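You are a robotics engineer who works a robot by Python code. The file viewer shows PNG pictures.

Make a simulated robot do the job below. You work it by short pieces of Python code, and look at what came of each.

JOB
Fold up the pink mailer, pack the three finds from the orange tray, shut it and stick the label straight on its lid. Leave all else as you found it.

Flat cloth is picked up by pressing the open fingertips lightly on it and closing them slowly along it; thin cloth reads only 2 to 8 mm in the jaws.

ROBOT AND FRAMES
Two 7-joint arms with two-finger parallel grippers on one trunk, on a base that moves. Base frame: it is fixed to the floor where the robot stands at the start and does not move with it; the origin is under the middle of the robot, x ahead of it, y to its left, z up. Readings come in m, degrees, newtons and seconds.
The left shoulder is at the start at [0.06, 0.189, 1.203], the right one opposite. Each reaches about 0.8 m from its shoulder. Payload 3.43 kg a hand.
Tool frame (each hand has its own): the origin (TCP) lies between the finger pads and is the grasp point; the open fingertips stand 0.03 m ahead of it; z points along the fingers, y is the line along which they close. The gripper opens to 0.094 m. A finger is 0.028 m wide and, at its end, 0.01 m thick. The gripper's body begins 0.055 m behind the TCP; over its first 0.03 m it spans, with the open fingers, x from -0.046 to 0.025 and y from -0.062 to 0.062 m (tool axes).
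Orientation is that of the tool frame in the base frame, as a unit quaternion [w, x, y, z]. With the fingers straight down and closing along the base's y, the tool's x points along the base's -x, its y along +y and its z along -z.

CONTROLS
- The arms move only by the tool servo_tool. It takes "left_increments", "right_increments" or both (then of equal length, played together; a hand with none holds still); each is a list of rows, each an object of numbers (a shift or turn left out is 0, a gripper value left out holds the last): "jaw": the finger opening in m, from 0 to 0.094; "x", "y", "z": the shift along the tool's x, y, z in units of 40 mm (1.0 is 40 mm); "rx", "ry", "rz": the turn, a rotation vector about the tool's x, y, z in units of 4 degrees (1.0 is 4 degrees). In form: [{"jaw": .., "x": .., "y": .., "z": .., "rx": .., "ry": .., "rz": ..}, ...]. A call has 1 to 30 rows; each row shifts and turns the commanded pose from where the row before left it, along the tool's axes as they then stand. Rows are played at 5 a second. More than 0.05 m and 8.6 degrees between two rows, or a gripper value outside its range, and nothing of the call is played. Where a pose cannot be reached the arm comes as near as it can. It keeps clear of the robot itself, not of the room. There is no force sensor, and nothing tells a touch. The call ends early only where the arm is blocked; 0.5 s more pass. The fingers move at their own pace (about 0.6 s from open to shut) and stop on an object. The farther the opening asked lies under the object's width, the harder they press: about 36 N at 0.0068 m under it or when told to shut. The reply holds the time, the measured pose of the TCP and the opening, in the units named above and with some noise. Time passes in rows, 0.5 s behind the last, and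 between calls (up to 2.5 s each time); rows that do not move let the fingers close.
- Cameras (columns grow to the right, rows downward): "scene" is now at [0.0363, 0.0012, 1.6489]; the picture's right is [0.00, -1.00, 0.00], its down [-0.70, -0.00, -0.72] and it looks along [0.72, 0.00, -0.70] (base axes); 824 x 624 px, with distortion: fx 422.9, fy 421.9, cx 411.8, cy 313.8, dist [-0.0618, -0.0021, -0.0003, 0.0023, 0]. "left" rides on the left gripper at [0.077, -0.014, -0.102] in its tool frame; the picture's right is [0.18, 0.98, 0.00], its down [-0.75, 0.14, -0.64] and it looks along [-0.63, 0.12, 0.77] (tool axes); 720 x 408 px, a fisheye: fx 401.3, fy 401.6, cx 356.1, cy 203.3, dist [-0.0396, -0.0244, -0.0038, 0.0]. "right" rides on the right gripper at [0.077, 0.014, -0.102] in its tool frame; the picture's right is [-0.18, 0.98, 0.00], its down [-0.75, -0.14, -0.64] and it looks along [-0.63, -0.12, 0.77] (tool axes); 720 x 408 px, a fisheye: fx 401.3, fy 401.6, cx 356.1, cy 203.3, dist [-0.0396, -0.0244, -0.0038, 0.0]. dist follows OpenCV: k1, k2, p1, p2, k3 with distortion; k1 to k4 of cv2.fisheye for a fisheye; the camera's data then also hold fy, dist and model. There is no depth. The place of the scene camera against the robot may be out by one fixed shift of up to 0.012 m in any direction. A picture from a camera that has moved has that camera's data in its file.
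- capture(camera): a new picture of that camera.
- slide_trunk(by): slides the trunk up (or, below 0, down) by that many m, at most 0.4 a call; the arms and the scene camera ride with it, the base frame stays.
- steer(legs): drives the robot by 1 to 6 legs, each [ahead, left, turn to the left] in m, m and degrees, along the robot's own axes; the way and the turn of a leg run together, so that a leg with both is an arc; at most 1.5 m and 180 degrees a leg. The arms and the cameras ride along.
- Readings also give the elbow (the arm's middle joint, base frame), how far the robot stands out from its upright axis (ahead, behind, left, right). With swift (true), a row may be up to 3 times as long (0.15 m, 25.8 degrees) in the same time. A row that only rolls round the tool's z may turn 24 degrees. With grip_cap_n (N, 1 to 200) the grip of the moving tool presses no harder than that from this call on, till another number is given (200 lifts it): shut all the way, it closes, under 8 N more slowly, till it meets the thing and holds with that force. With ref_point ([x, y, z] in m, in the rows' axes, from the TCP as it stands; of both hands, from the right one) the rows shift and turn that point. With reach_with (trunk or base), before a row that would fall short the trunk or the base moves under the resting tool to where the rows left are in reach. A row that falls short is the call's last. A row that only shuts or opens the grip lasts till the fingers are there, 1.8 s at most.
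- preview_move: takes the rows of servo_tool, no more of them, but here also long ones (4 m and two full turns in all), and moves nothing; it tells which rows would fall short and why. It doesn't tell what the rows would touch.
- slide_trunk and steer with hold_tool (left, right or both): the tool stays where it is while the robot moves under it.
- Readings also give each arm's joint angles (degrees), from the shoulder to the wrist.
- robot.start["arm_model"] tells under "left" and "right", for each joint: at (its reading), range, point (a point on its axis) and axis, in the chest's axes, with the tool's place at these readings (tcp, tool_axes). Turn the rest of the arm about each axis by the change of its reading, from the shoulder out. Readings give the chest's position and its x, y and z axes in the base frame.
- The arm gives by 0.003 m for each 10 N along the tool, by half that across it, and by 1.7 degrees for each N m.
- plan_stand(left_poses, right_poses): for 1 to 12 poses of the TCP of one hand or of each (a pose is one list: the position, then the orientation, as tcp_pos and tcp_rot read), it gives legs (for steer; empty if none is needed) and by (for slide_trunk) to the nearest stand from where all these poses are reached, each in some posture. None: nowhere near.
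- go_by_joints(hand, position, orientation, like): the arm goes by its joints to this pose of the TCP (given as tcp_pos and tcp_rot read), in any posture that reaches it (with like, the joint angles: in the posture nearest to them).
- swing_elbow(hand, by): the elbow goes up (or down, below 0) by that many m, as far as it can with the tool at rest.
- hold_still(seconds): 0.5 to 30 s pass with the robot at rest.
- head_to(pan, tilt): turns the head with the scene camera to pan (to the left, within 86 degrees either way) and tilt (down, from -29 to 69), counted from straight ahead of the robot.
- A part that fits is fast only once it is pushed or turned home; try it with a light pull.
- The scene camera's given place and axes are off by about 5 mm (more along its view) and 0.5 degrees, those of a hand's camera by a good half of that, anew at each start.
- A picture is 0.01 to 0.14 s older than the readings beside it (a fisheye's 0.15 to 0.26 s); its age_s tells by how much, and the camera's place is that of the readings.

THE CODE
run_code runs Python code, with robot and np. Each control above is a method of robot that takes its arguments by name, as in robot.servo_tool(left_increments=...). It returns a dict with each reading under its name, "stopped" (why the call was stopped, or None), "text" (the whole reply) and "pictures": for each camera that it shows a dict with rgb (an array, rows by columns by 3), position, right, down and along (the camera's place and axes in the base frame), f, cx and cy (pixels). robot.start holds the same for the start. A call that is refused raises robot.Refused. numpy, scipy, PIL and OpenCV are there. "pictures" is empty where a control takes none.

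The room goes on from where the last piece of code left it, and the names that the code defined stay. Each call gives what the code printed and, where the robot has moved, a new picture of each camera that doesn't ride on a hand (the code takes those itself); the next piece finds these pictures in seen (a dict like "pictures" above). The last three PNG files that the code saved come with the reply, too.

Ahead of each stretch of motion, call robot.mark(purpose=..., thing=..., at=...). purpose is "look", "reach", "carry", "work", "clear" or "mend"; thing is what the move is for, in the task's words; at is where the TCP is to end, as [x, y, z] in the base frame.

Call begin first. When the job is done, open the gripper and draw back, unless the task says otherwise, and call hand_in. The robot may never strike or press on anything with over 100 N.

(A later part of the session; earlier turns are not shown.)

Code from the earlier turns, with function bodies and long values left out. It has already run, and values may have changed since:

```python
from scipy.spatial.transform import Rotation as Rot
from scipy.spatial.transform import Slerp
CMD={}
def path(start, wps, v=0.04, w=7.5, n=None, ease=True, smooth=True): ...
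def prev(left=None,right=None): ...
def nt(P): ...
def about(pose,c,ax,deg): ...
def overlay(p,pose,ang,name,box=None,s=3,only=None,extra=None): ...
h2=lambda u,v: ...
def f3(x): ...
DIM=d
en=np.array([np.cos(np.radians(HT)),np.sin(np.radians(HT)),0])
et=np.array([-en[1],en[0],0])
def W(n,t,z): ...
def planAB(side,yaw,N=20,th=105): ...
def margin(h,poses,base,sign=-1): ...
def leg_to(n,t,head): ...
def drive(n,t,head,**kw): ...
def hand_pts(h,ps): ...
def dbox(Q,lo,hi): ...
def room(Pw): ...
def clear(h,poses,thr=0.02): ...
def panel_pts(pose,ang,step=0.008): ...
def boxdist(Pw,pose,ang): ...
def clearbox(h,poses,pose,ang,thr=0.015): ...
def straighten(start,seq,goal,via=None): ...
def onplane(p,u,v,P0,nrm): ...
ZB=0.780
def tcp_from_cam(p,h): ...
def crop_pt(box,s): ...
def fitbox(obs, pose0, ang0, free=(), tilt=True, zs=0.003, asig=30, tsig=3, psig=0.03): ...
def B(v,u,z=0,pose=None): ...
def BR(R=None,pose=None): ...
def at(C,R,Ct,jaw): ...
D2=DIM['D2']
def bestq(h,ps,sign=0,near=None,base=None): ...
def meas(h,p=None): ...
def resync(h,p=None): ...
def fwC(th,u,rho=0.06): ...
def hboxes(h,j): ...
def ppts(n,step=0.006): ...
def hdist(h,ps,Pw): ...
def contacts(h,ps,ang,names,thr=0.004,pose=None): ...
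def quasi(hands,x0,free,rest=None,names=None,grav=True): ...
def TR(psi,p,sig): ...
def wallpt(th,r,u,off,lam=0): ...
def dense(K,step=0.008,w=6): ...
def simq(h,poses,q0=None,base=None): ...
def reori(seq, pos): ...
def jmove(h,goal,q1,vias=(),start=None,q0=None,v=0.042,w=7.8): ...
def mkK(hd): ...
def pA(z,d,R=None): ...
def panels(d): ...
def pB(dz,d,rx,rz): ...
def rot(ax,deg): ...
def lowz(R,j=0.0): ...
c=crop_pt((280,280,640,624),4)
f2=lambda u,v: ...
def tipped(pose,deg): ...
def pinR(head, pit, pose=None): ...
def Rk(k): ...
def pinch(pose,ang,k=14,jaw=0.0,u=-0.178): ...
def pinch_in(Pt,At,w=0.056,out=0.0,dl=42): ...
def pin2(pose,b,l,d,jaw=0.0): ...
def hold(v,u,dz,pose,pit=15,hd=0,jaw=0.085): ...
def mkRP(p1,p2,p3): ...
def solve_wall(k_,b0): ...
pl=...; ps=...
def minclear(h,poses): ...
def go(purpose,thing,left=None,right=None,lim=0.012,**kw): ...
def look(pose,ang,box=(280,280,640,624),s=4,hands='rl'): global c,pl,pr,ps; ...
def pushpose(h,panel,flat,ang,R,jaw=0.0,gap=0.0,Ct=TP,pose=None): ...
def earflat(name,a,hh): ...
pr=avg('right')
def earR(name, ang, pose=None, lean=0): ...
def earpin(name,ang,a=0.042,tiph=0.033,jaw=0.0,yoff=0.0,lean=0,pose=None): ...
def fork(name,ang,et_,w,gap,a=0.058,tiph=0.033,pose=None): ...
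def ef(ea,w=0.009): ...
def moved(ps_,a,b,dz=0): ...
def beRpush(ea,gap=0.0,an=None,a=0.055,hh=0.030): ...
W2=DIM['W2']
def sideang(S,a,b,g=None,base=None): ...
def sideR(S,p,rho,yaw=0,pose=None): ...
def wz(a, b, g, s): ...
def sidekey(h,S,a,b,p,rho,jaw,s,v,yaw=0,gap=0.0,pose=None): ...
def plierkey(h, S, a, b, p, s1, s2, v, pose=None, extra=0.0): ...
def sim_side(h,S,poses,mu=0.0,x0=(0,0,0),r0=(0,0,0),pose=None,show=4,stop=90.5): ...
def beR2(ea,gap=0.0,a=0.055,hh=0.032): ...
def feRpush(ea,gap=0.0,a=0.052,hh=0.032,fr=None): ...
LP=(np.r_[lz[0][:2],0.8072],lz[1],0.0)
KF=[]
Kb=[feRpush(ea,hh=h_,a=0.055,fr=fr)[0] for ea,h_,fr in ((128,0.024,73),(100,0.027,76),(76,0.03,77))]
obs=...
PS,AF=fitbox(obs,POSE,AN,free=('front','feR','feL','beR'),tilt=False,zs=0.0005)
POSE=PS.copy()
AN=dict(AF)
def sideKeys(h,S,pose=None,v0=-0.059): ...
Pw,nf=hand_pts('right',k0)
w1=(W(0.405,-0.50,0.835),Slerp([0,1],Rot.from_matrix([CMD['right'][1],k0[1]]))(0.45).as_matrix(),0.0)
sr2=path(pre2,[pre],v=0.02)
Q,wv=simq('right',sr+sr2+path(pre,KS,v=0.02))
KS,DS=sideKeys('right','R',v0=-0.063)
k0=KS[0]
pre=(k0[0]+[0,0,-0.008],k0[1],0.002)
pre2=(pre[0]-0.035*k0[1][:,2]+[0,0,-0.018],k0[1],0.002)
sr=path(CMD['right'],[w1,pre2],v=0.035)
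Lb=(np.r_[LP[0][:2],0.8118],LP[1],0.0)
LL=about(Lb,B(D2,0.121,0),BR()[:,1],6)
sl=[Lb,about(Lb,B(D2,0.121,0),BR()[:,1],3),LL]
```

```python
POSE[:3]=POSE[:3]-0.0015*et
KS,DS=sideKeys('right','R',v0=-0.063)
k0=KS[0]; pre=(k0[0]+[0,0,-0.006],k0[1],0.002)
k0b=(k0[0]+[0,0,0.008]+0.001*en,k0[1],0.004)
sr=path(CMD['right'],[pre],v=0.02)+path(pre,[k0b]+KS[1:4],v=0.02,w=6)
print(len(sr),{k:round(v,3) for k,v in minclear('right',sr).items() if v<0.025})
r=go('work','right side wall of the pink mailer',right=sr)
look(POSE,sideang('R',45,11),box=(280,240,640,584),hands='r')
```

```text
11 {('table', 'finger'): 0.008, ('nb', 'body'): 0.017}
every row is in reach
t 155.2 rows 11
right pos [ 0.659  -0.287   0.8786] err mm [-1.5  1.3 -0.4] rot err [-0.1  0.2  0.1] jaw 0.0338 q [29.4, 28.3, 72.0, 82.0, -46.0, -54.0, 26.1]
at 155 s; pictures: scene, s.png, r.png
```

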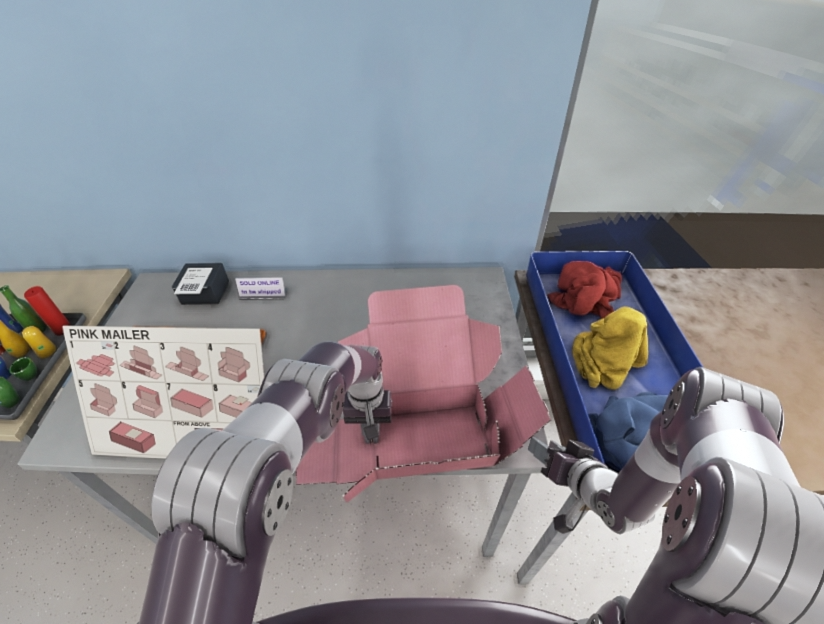

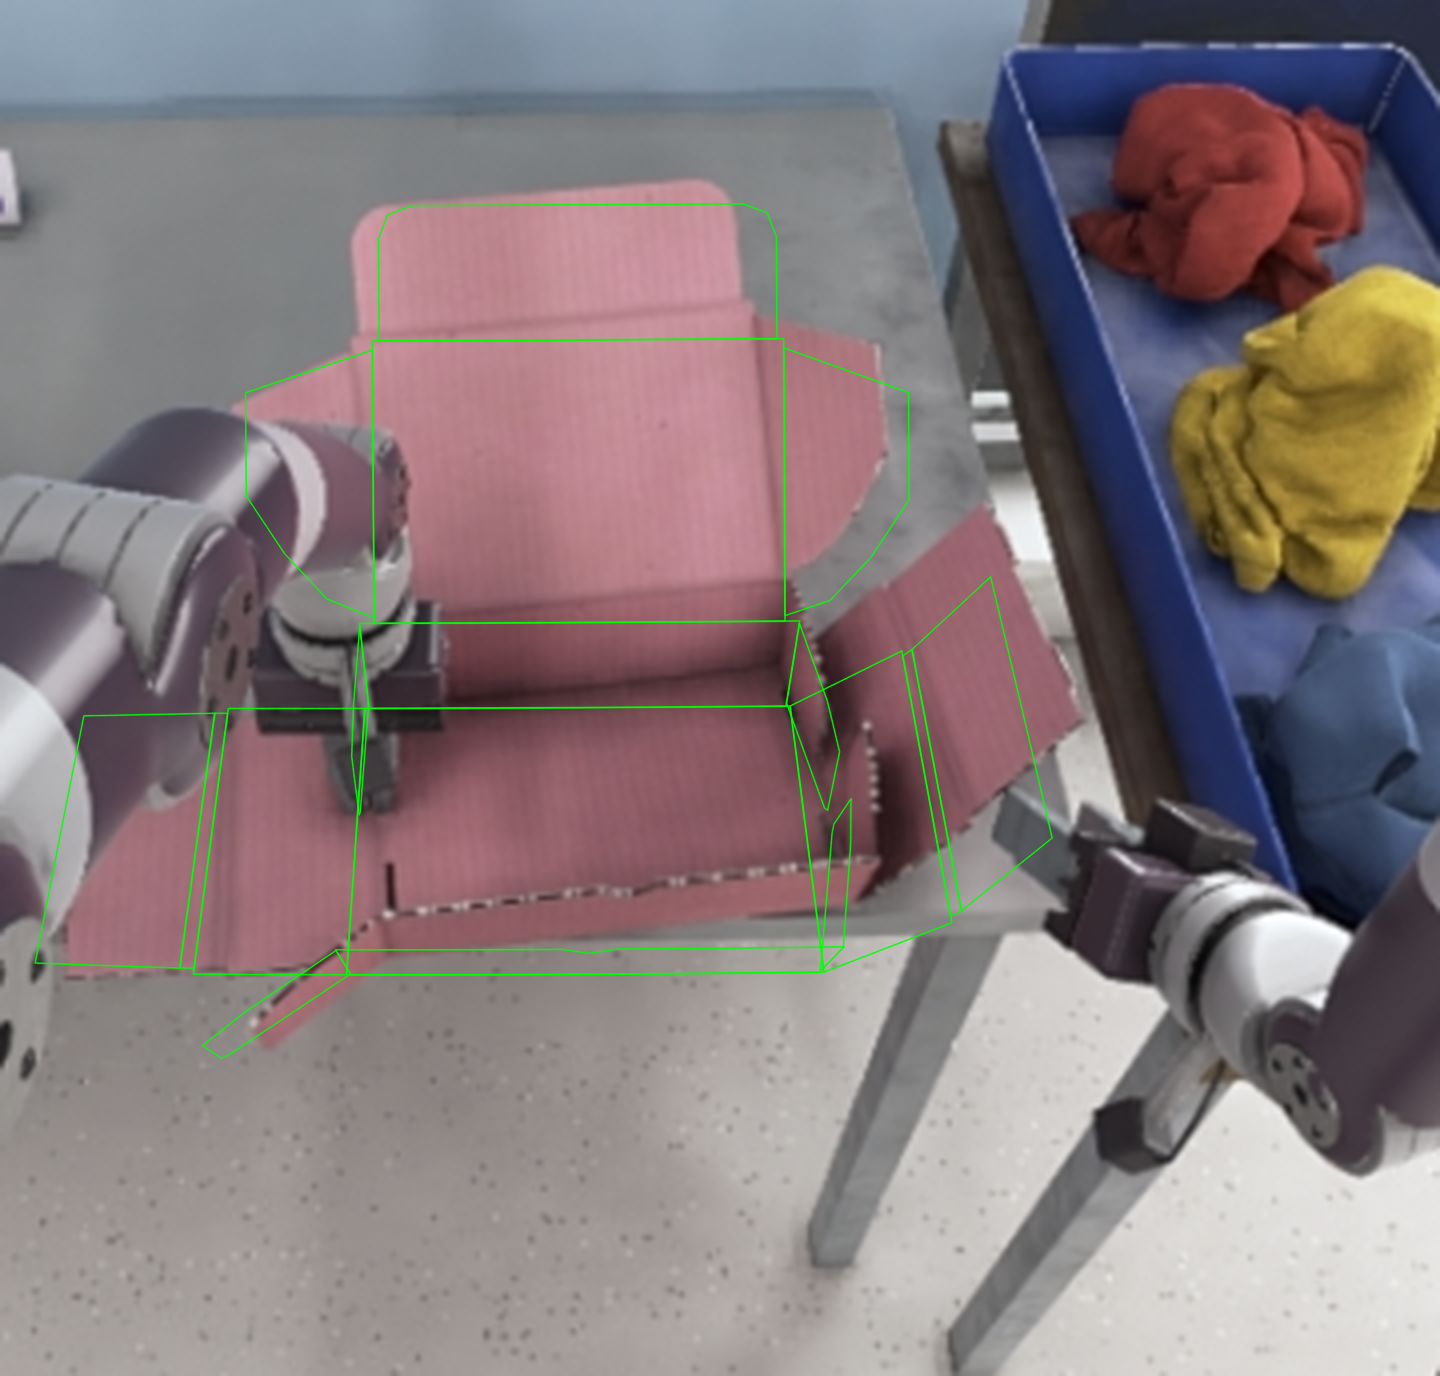

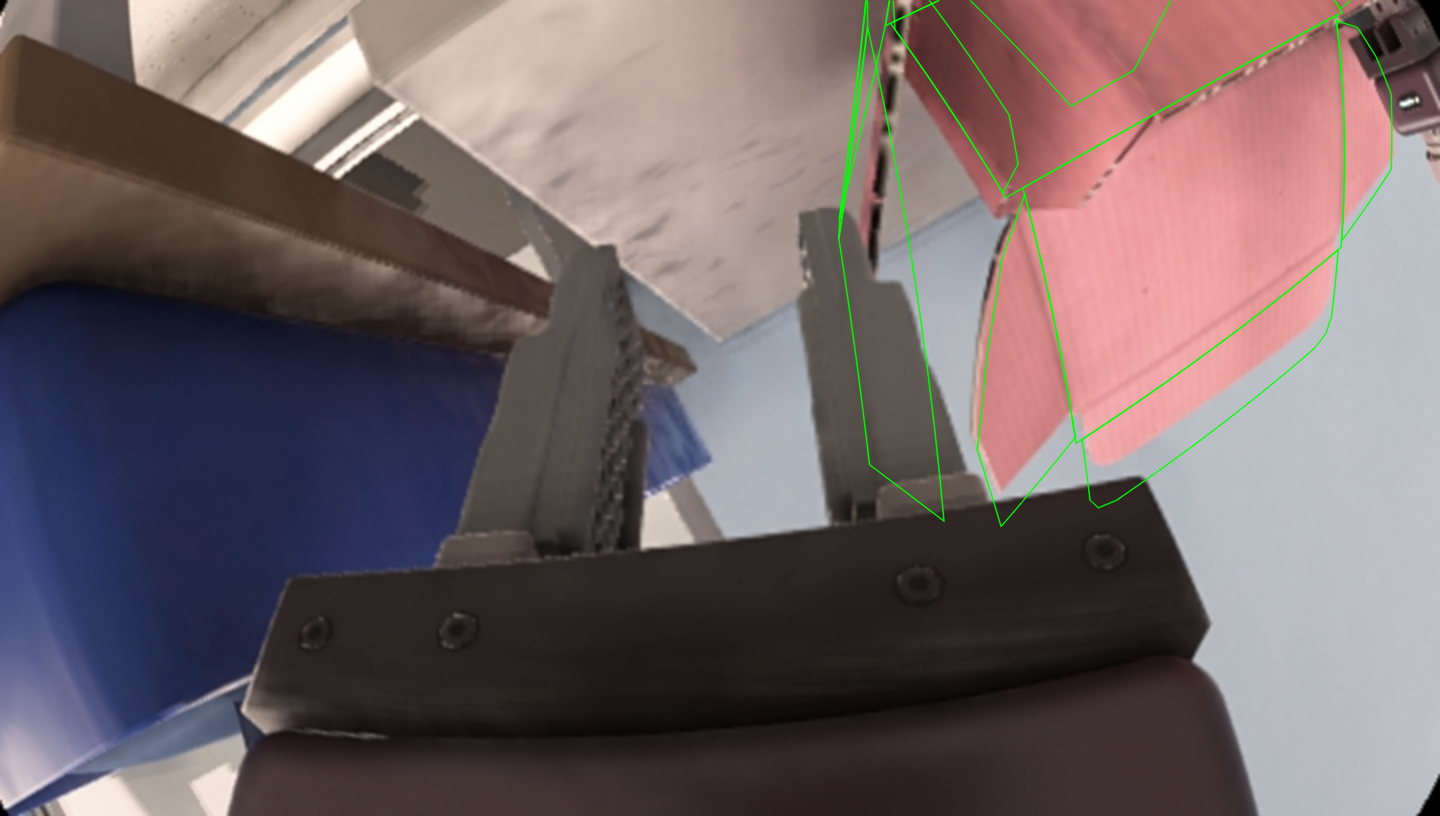

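```python
obs=[(ps,'inR',2,c(988,505)),(ps,'inR',1,c(1082,718)),(ps,'outR',2,c(884,590)),(ps,'inL',1,c(68,977)),(ps,'outL',1,c(222,972)),(ps,'feL',3,c(251,1023)),(ps,'feR',3,c(866,724)),(ps,'front',5,c(870,858)),(ps,'front',1,c(372,914)),
 (ps,'dustR',4,c(877,346)),(ps,'lid',2,c(752,302)),(ps,'floor',[D2,-W2],c(785,663)),(ps,'back',[D2+DIM['Hb'],-0.1211],c(795,578)),(ps,'outR',1,c(958,836)),
 (pr,'dustR',4,h2(1001,489)),(pr,'lid',2,h2(1076,412)),(pr,'feR',5,h2(1160,118)),(pr,'inR',('l',0,1),h2(877,230)),(pr,'outR',('l',0,1),h2(900,40))]
P0=POSE.copy(); P0[3]+=6
PS,AF=fitbox(obs,P0,sideang('R',45,11),free=('front','feR','feL','outR','topR','inR','back','lid'),tilt=True,zs=0.002)
overlay(ps,PS,AF,'s.png',(280,240,640,584),4); overlay(pr,PS,AF,'r.png',None,2); overlay(pl,PS,AF,'l.png',None,2)
print(contacts('right',CMD['right'],AF,['inR','topR','outR'],0.012,pose=PS))
tip=CMD['right'][0]+CMD['right'][1]@np.array([0,0.017+0.005,0.03]); print('tip in box',BR(None,PS).T@(tip-B(0,0,0,PS)))
```

```text
[[-0.1, -0.5], [0.5, -0.3], [-0.6, -0.3], [-1.0, 1.4], [1.0, 0.8], [-0.5, 0.4], [0.1, -1.6], [0.3, -2.7], [-0.4, -2.1], [-1.0, -0.5], [-1.3, 1.3], [0.7, 1.4], [-1.1, 0.5], [1.8, -3.8], [-0.7, 3.2], [-1.2, 0.4], [0.3, -1.4], [-0.0, 0.0], [-0.0, 0.0]]
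nt [ 0.5566 -0.3092  0.7851] skew 5.2 tilt [ 7.7 -1.8] {'front': (76.2, 1.2), 'feR': (77.0, 1.2), 'feL': (-36.1, 1.6), 'outR': (49.5, 0.5), 'topR': (-2.7, 5.4), 'inR': (4.9, 5.2), 'back': (90.9, 1.5), 'lid': (-41.0, 2.7)}
{'inR:tip': 2.4, 'topR:tip': 9.9}
tip in box [-0.0688 -0.1926  0.089 ]
at 155 s; pictures: s.png, r.png, l.png
```

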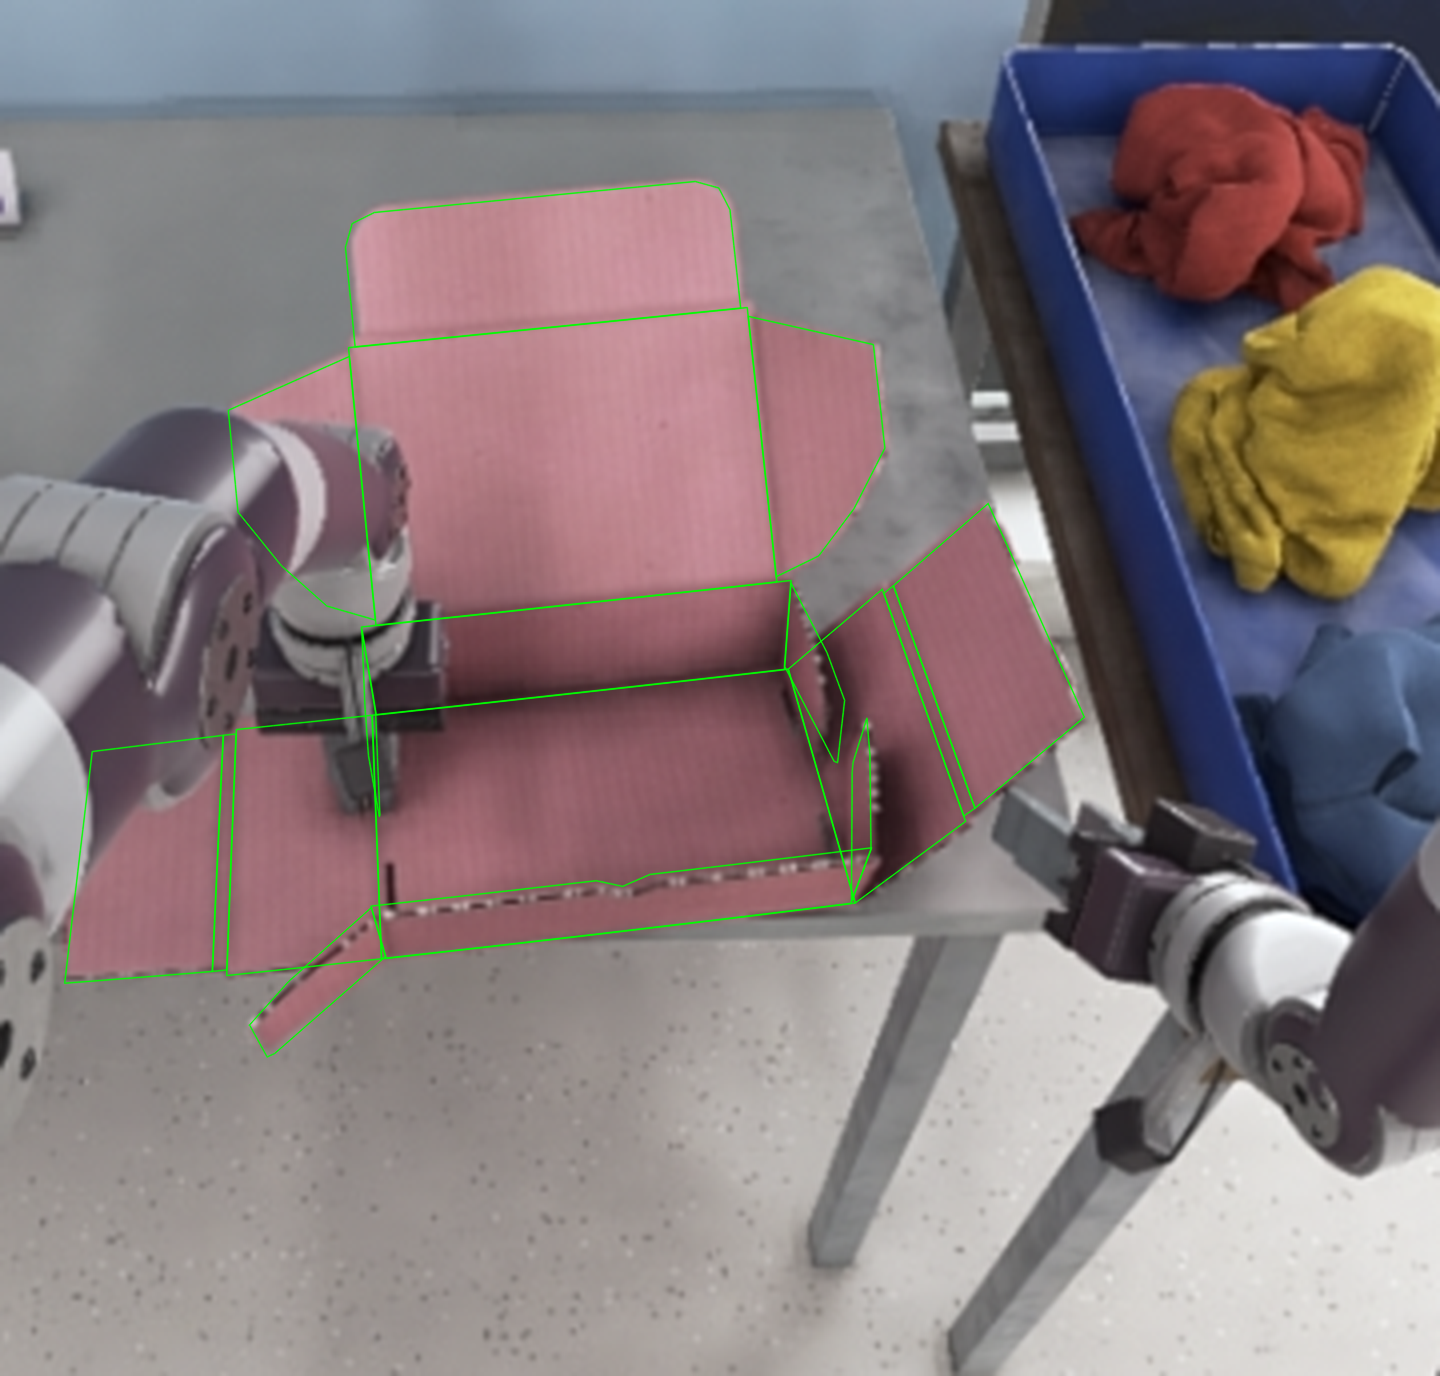

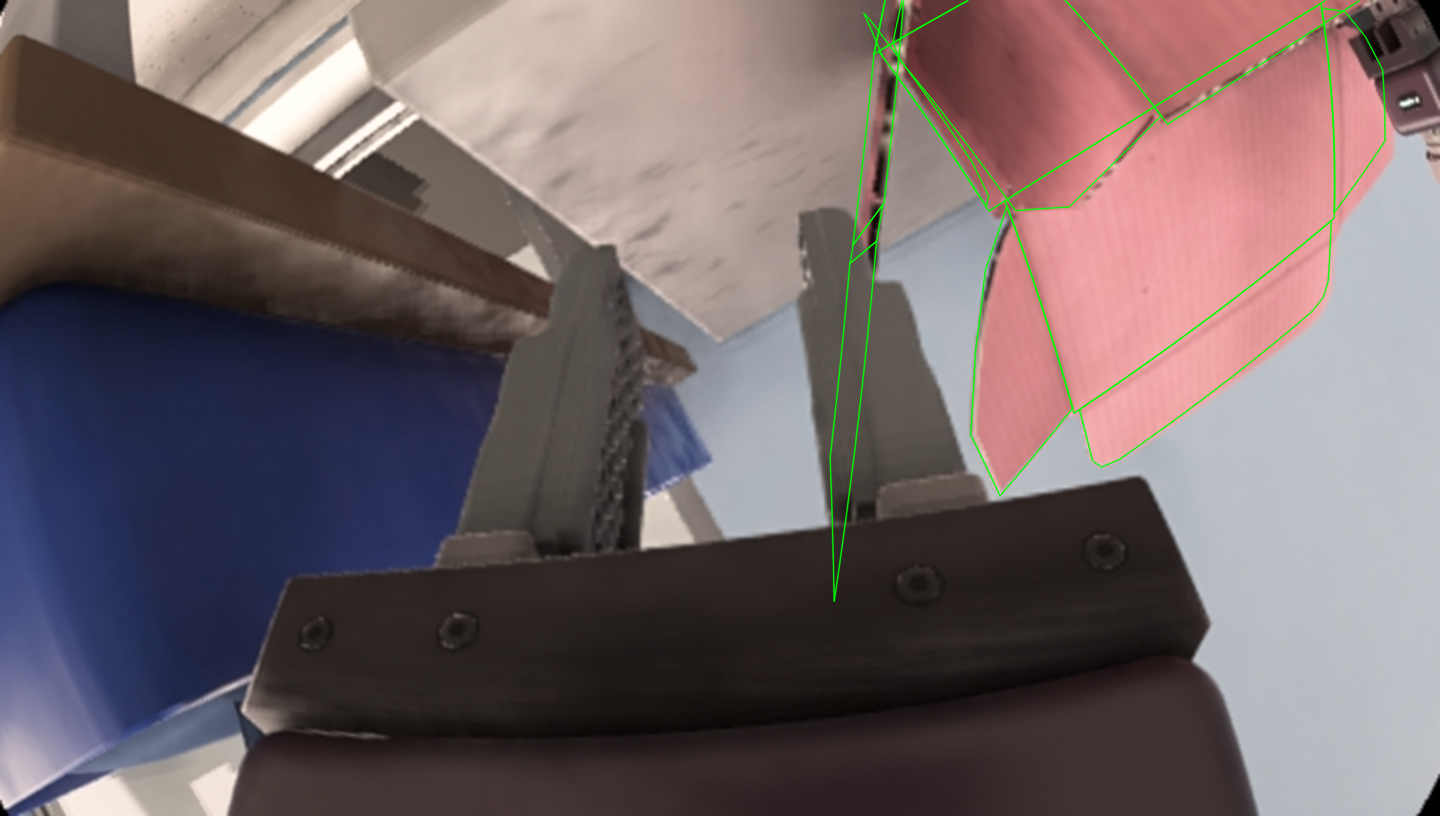

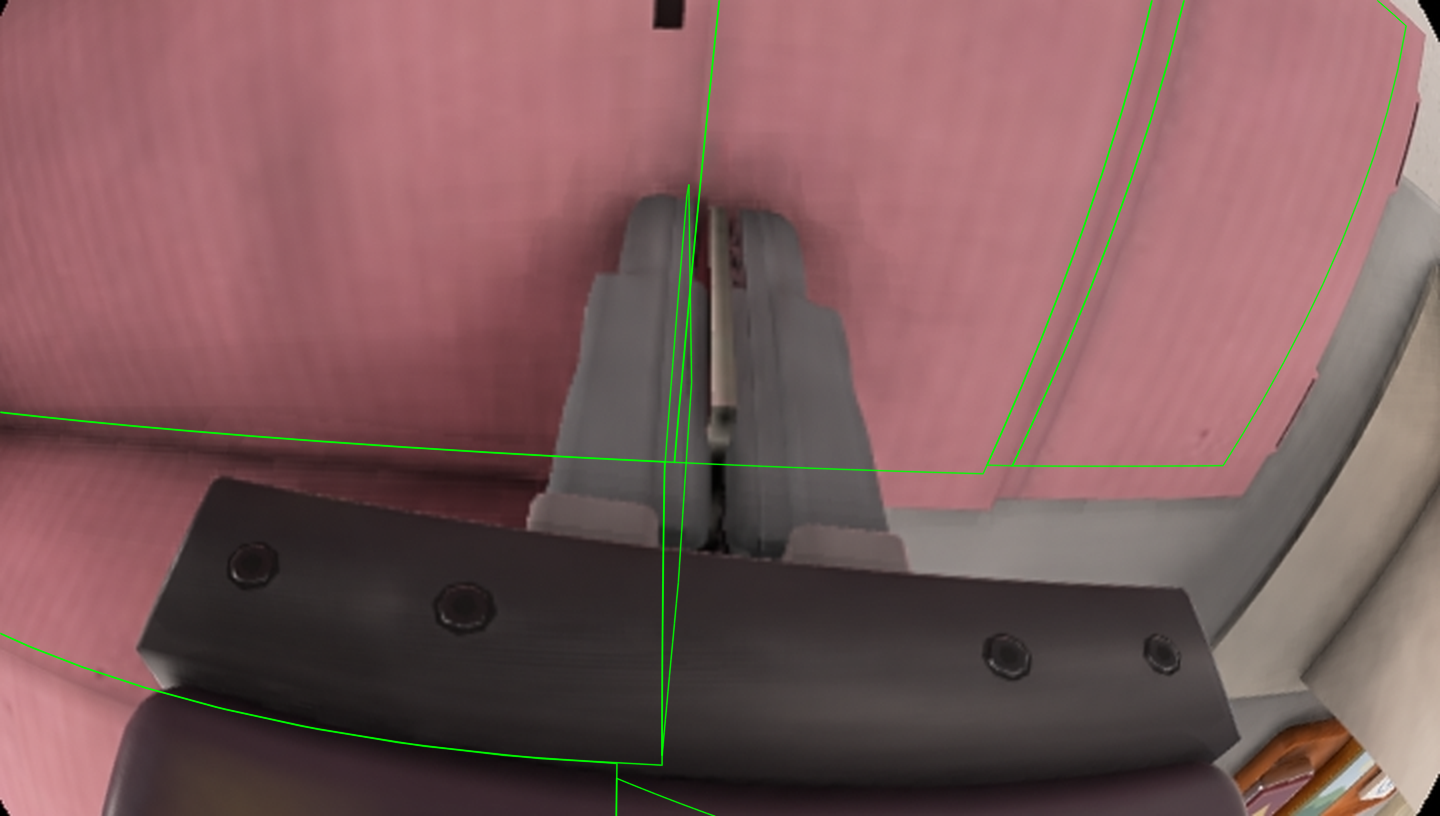

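```python
P5=np.r_[PS[:2],ZB,PS[3],0,0]; ax=BR(None,P5)[:,1]; cr=B(D2,0,0,P5)
sl=[about(Lb,B(D2,0.121,0),BR()[:,1],3),Lb,((Lb[0]+LP[0])/2,LP[1],0.0),LP]
r0=CMD['right']
sr=[about(r0,cr,ax,-3.5),about(r0,cr,ax,-7)]
r=go('work','right side wall of the pink mailer',left=sl,right=sr)
look(P5,dict(AF,back=91.4,beR=88),box=(280,240,640,584),hands='rl')
```

```text
every row is in reach
t 156.1 rows 4
left pos [0.5884 0.0684 0.8135] err mm [1.4 1.2 6.3] rot err [ 0.2 -0.2 -0.1] jaw 0.0062 q [-12.1, 54.4, 51.4, 37.6, -0.1, 36.2, 12.1]
right pos [ 0.6498 -0.2916  0.8582] err mm [-1.3  2.   1.1] rot err [ 0.   0.  -0.1] jaw 0.0338 q [32.9, 36.5, 75.7, 74.8, -47.0, -64.1, 20.5]
at 156 s; pictures: scene, s.png, r.png, l.png
```

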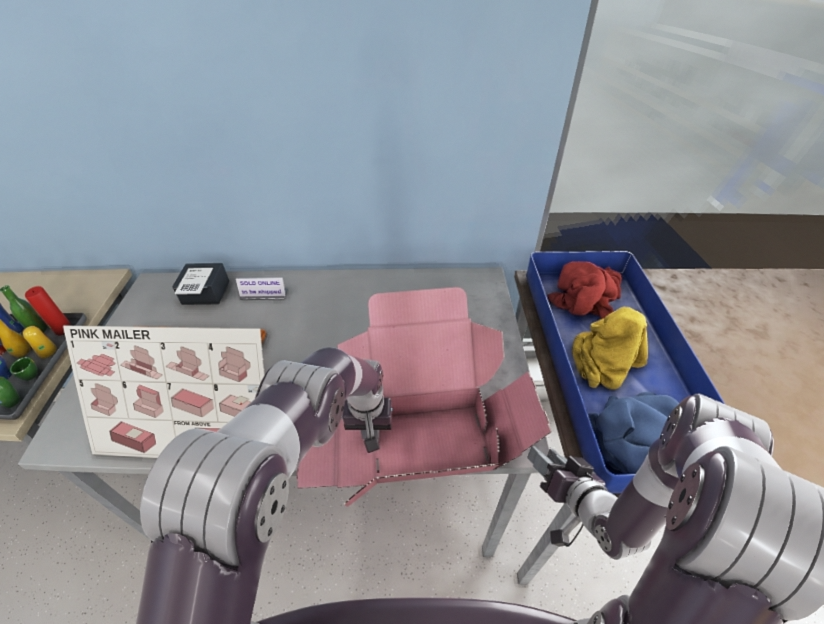

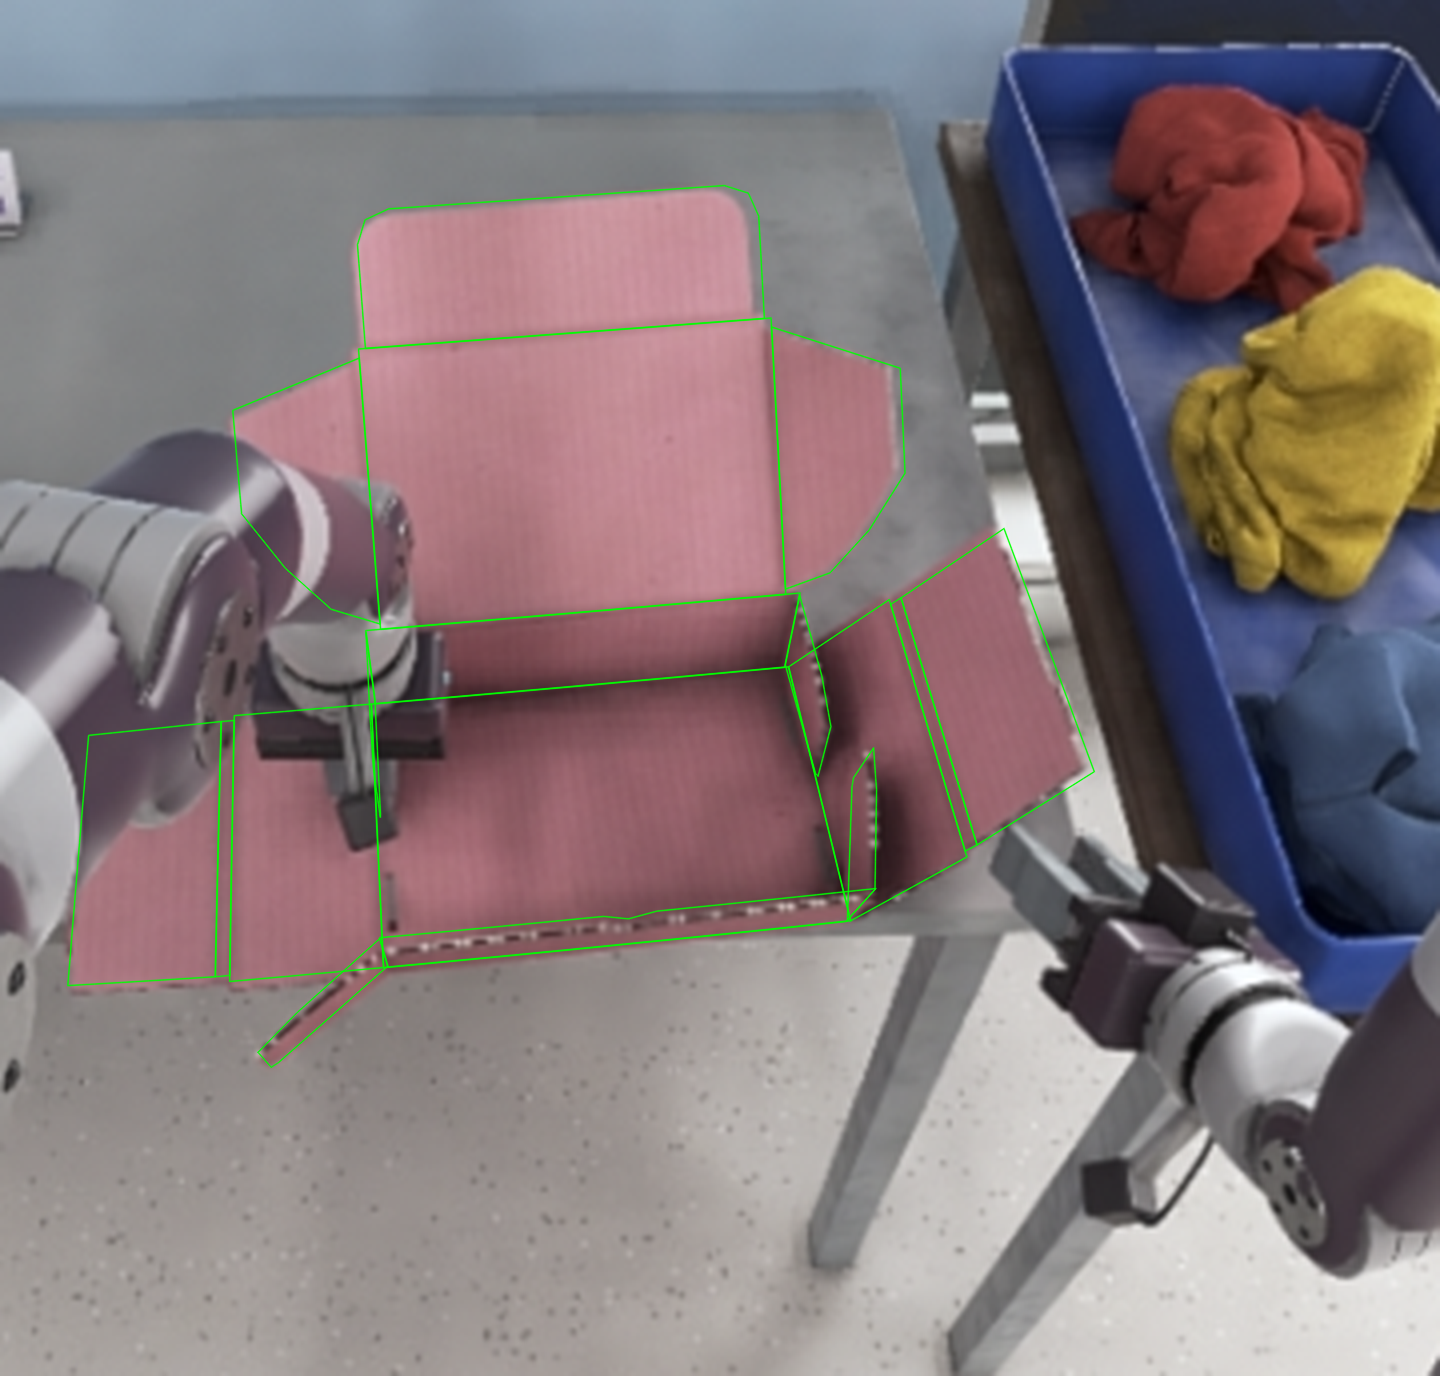

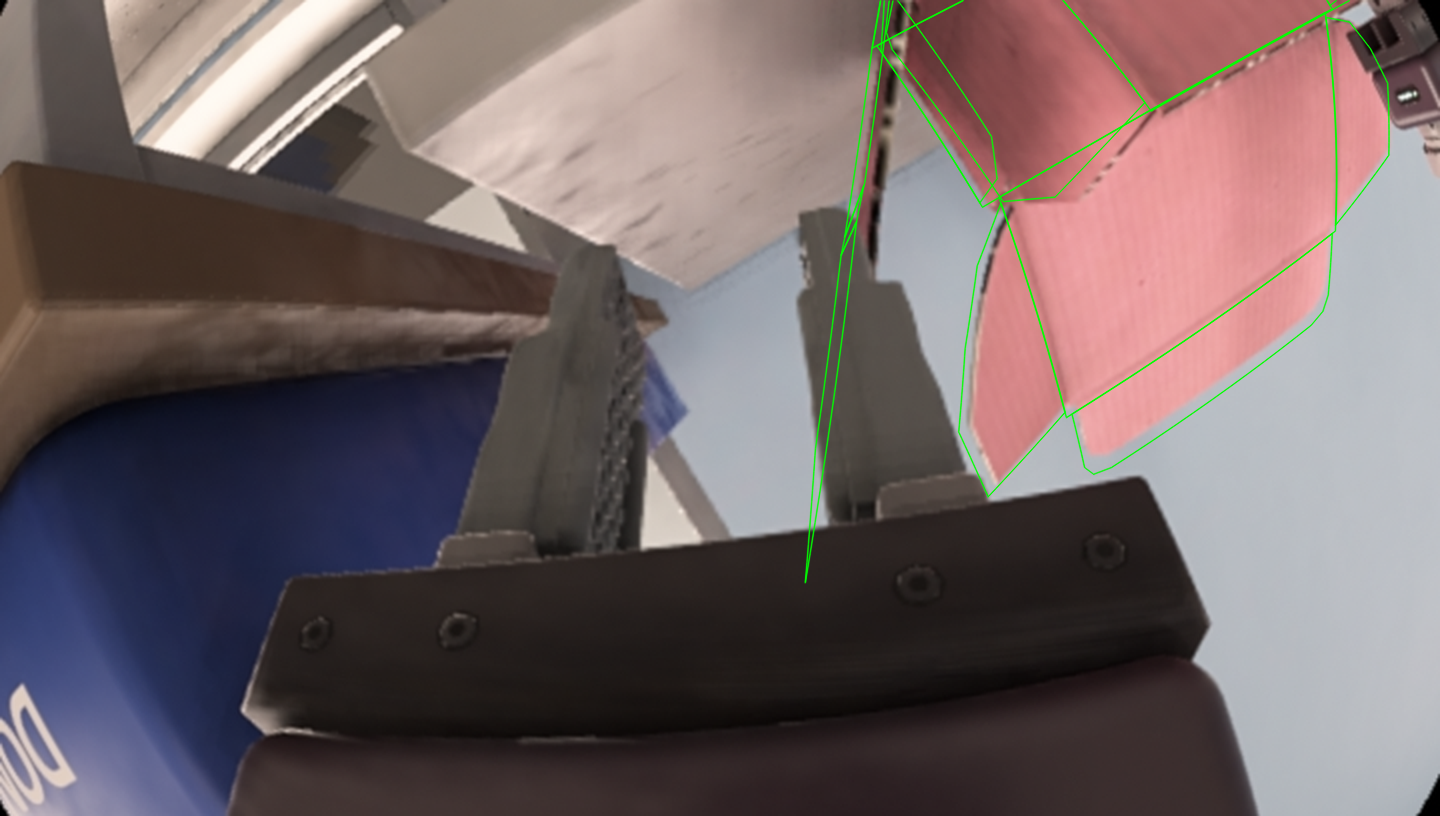

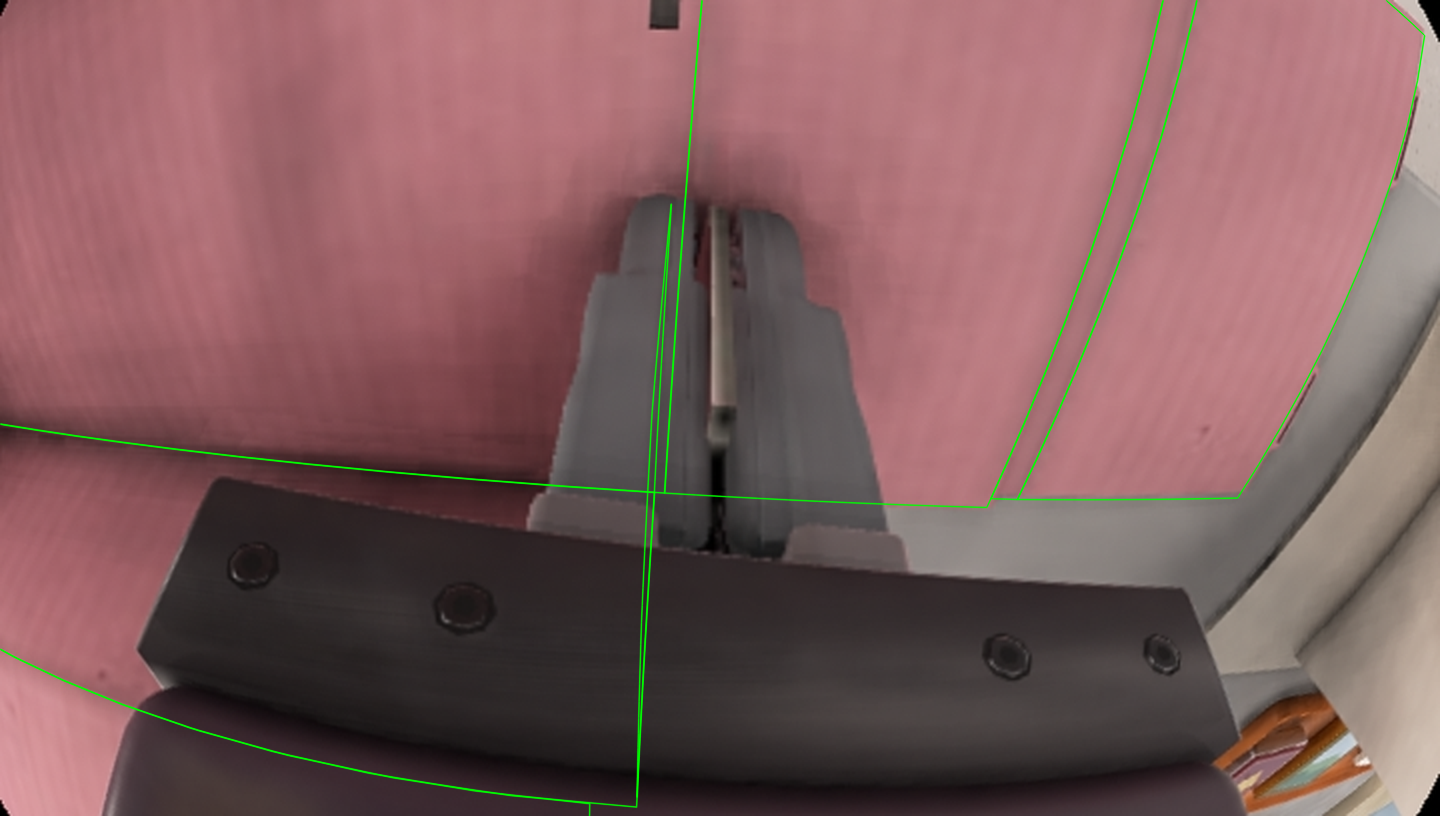

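```python
obs=[(ps,'inR',2,c(990,528)),(ps,'inR',1,c(1086,774)),(ps,'outR',2,c(885,598)),(ps,'inL',1,c(70,990)),(ps,'outL',1,c(228,987)),(ps,'feL',3,c(260,1054)),(ps,'feR',3,c(871,753)),(ps,'front',5,c(868,900)),(ps,'front',1,c(372,953)),
 (ps,'dustR',4,c(890,368)),(ps,'lid',2,c(764,320)),(ps,'floor',[D2,-W2],c(785,668)),(ps,'back',[D2+DIM['Hb'],-0.1211],c(799,595)),(ps,'outR',1,c(960,860)),(ps,'beR',3,c(826,727)),
 (pr,'dustR',4,h2(997,482)),(pr,'lid',2,h2(1068,407)),(pr,'feR',5,h2(1153,113)),(pr,'inR',('l',0,1),h2(875,240)),(pr,'outR',('l',0,1),h2(900,40)),(pl,'inL',2,h2(1240,497)),(pl,'outL',2,h2(988,507))]
PS,AF=fitbox(obs,P5,dict(AF,back=91.4,beR=88,topR=3,inR=3),free=('front','feR','feL','beR','outR','topR','inR','lid'),tilt=True,zs=0.001,tsig=1,asig=6)
POSE=np.r_[PS[:2],ZB,PS[3],0,0]; AN=dict(AF)
print(contacts('right',CMD['right'],AF,['inR','topR','outR'],0.012,pose=PS))
def inbox(p_,Ct): return np.round(BR().T@(p_[0]+p_[1]@np.array(Ct)-B(0,0,0)),4)
print(inbox(CMD['right'],(0,0.022,0.03)))
K=[];D=[]
for a,b,p,rho,jaw,s,v,yaw in [(60,6,44,36,0.036,0.022,-0.064,12),(68,11,38,44,0.05,0.030,-0.054,14),(78,18,34,46,0.068,0.039,-0.041,9),(87,27,32,46,0.085,0.046,-0.030,3)]:
    K.append(sidekey('right','R',a,b,p,rho,jaw,s,v,yaw)); D.append((a,b))
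for b,p,s_ in ((38,30,0.047),(45,30,0.048),(55,29,0.049),(65,28,0.05),(75,28,0.05),(82,28,0.051),(87,28,0.052)):
    K.append(plierkey('right','R',90,b,p,s_,s_,-0.032,extra=0.002)[0]); D.append((90,b))
for k_,d_ in zip(K,D):
    an=sideang('R',*d_,base=dict(AN,beR=90,feR=90,front=75 if d_[1]<50 else 85))
    print(d_,inbox(k_,(0,k_[2]/2+0.005,0.03)),round(k_[2],3),contacts('right',k_,an,['inR','outR','topR'],0.009),contacts('right',k_,an,['front','back','dustR','floor'],0.012),{k:round(v,3) for k,v in minclear('right',[k_]).items() if v<0.025})
KS,DS=K,D
s_all=path(CMD['right'],KS,v=0.014,w=6); Q,wv=simq('right',s_all); print(wv,np.round(Q[::3])); prev(right=s_all)
```

```text
[[1.4, -0.7], [-0.4, -0.3], [0.4, 0.0], [-1.1, -0.4], [-0.3, -0.8], [-0.4, 0.3], [0.1, -1.8], [0.5, -4.3], [0.5, -5.0], [0.5, -1.7], [-0.3, -1.1], [0.5, -0.7], [-0.4, -0.6], [0.8, -0.3], [0.0, 0.2], [-2.8, 4.5], [-1.3, 0.5], [0.6, -2.3], [0.3, 0.0], [-0.4, 0.0], [-0.3, -1.2], [1.7, -0.5]]
nt [ 0.5555 -0.3079  0.7811] skew 5.1 tilt [-0.8 -0.6] {'front': (79.5, 1.1), 'feR': (75.5, 1.2), 'feL': (-39.2, 1.4), 'beR': (88.8, 1.2), 'outR': (50.1, 0.5), 'topR': (-1.5, 3.5), 'inR': (6.4, 3.6), 'lid': (-45.3, 0.8)}
{'inR:tip': 3.6, 'topR:tip': 9.2, 'outR:tip': 11.7}
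[-0.0772 -0.1941  0.0702]
(60, 6) [-0.0642 -0.179   0.0952] 0.036 {'inR:tip': 1.2, 'inR:shank': 4.9} {} {('bin', 'body'): 0.013}
(68, 11) [-0.0542 -0.162   0.1119] 0.05 {'inR:tip': 1.0} {} {('bin', 'body'): 0.01}
(78, 18) [-0.0412 -0.1314  0.1256] 0.068 {'inR:tip': 1.2} {} {}
(87, 27) [-0.0301 -0.0928  0.1219] 0.085 {'inR:tip': 0.9} {} {}
(90, 38) [-0.0199 -0.0753  0.1072] 0.085 {'inR:tip': 3.2, 'outR:tip2': 1.9} {} {}
(90, 45) [-0.0199 -0.0708  0.0954] 0.079 {'inR:tip': 3.4, 'outR:tip2': 2.1} {} {}
(90, 55) [-0.0198 -0.0698  0.0774] 0.068 {'inR:tip': 3.5, 'outR:tip2': 2.6} {} {}
(90, 65) [-0.0196 -0.0749  0.0601] 0.054 {'inR:tip': 3.6, 'outR:tip2': 2.9} {} {}
(90, 75) [-0.0196 -0.0861  0.0468] 0.038 {'inR:tip': 3.1, 'inR:shank': 7.8, 'outR:tip2': 2.7, 'outR:shank2': 7.5} {} {}
(90, 82) [-0.0196 -0.0958  0.0394] 0.026 {'inR:tip': 2.8, 'inR:shank': 5.3, 'outR:tip2': 2.6, 'outR:shank2': 5.1} {} {}
(90, 87) [-0.0196 -0.1037  0.0354] 0.017 {'inR:tip': 2.5, 'inR:shank': 3.4, 'outR:tip2': 2.4, 'outR:shank2': 3.3, 'topR:shank': 4.9, 'topR:shank2': 4.9} {} {}
0.07983246158067288 [[ 34.  37.  73.  74. -52. -62.  24.]
 [ 36.  43.  60.  72. -79. -59.  45.]
 [ 32.  47.  51.  71. -92. -61.  65.]
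 [ 24.  45.  51.  74. -87. -55.  72.]
 [ 20.  52.  48.  70. -85. -56.  80.]
 [ 13.  43.  54.  74. -74. -40.  69.]
 [  5.  34.  63.  70. -56. -24.  53.]
 [ -2.  23.  85.  51. -30.  -8.  28.]]
every row is in reach
at 156 s; pictures: scene
```

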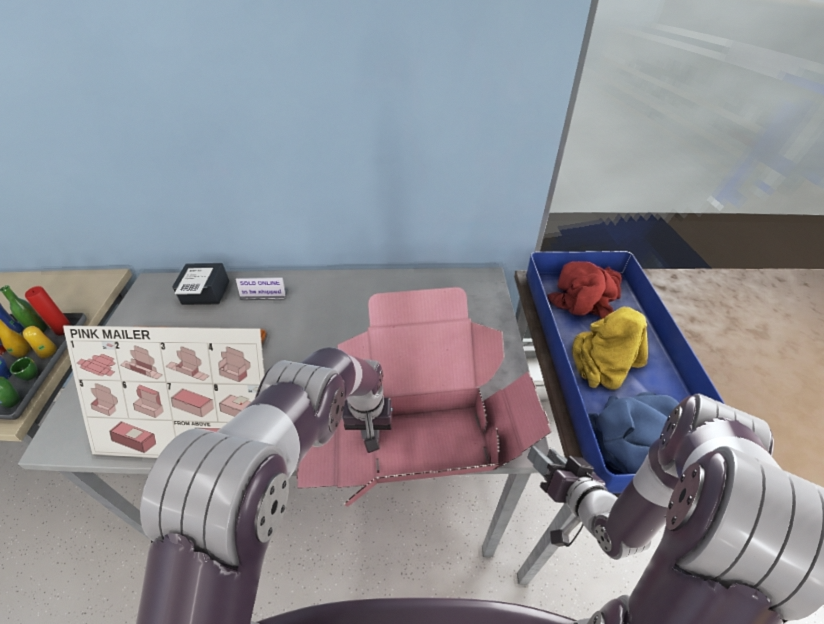

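```python
K2=[]
for a,b,p,rho,jaw,s,v,yaw in [(59,5,46,30,0.034,0.018,-0.069,8),(68,10,39,40,0.044,0.027,-0.057,10),(76,16,35,45,0.062,0.036,-0.044,8)]:
    k_=sidekey('right','R',a,b,p,rho,jaw,s,v,yaw); K2.append(k_); an=sideang('R',a,b)
    print((a,b),inbox(k_,(0,k_[2]/2+0.005,0.03)),contacts('right',k_,an,['inR','outR','topR'],0.009),{k:round(v,3) for k,v in minclear('right',[k_]).items() if v<0.03})
sr=path(CMD['right'],K2,v=0.014,w=6)
r=go('work','right side wall of the pink mailer',right=sr)
look(POSE,sideang('R',76,16,base=dict(AN,feR=84,front=75)),box=(280,240,640,584),hands='r')
```

```text
(59, 5) [-0.0691 -0.1799  0.0898] {'inR:tip': 1.0, 'inR:shank': 2.6} {('bin', 'body'): 0.029}
(68, 10) [-0.0572 -0.163   0.1086] {'inR:tip': 1.1} {('bin', 'body'): 0.022}
(76, 16) [-0.0441 -0.1373  0.1219] {'inR:tip': 1.1} {}
every row is in reach
t 158.1 rows 8
right pos [ 0.6719 -0.2373  0.8929] err mm [-1.6 -0.1  0.5] rot err [-0.   0.1  0.1] jaw 0.0619 q [30.0, 45.0, 50.5, 74.8, -89.6, -57.9, 66.6]
at 158 s; pictures: scene, s.png, r.png
```

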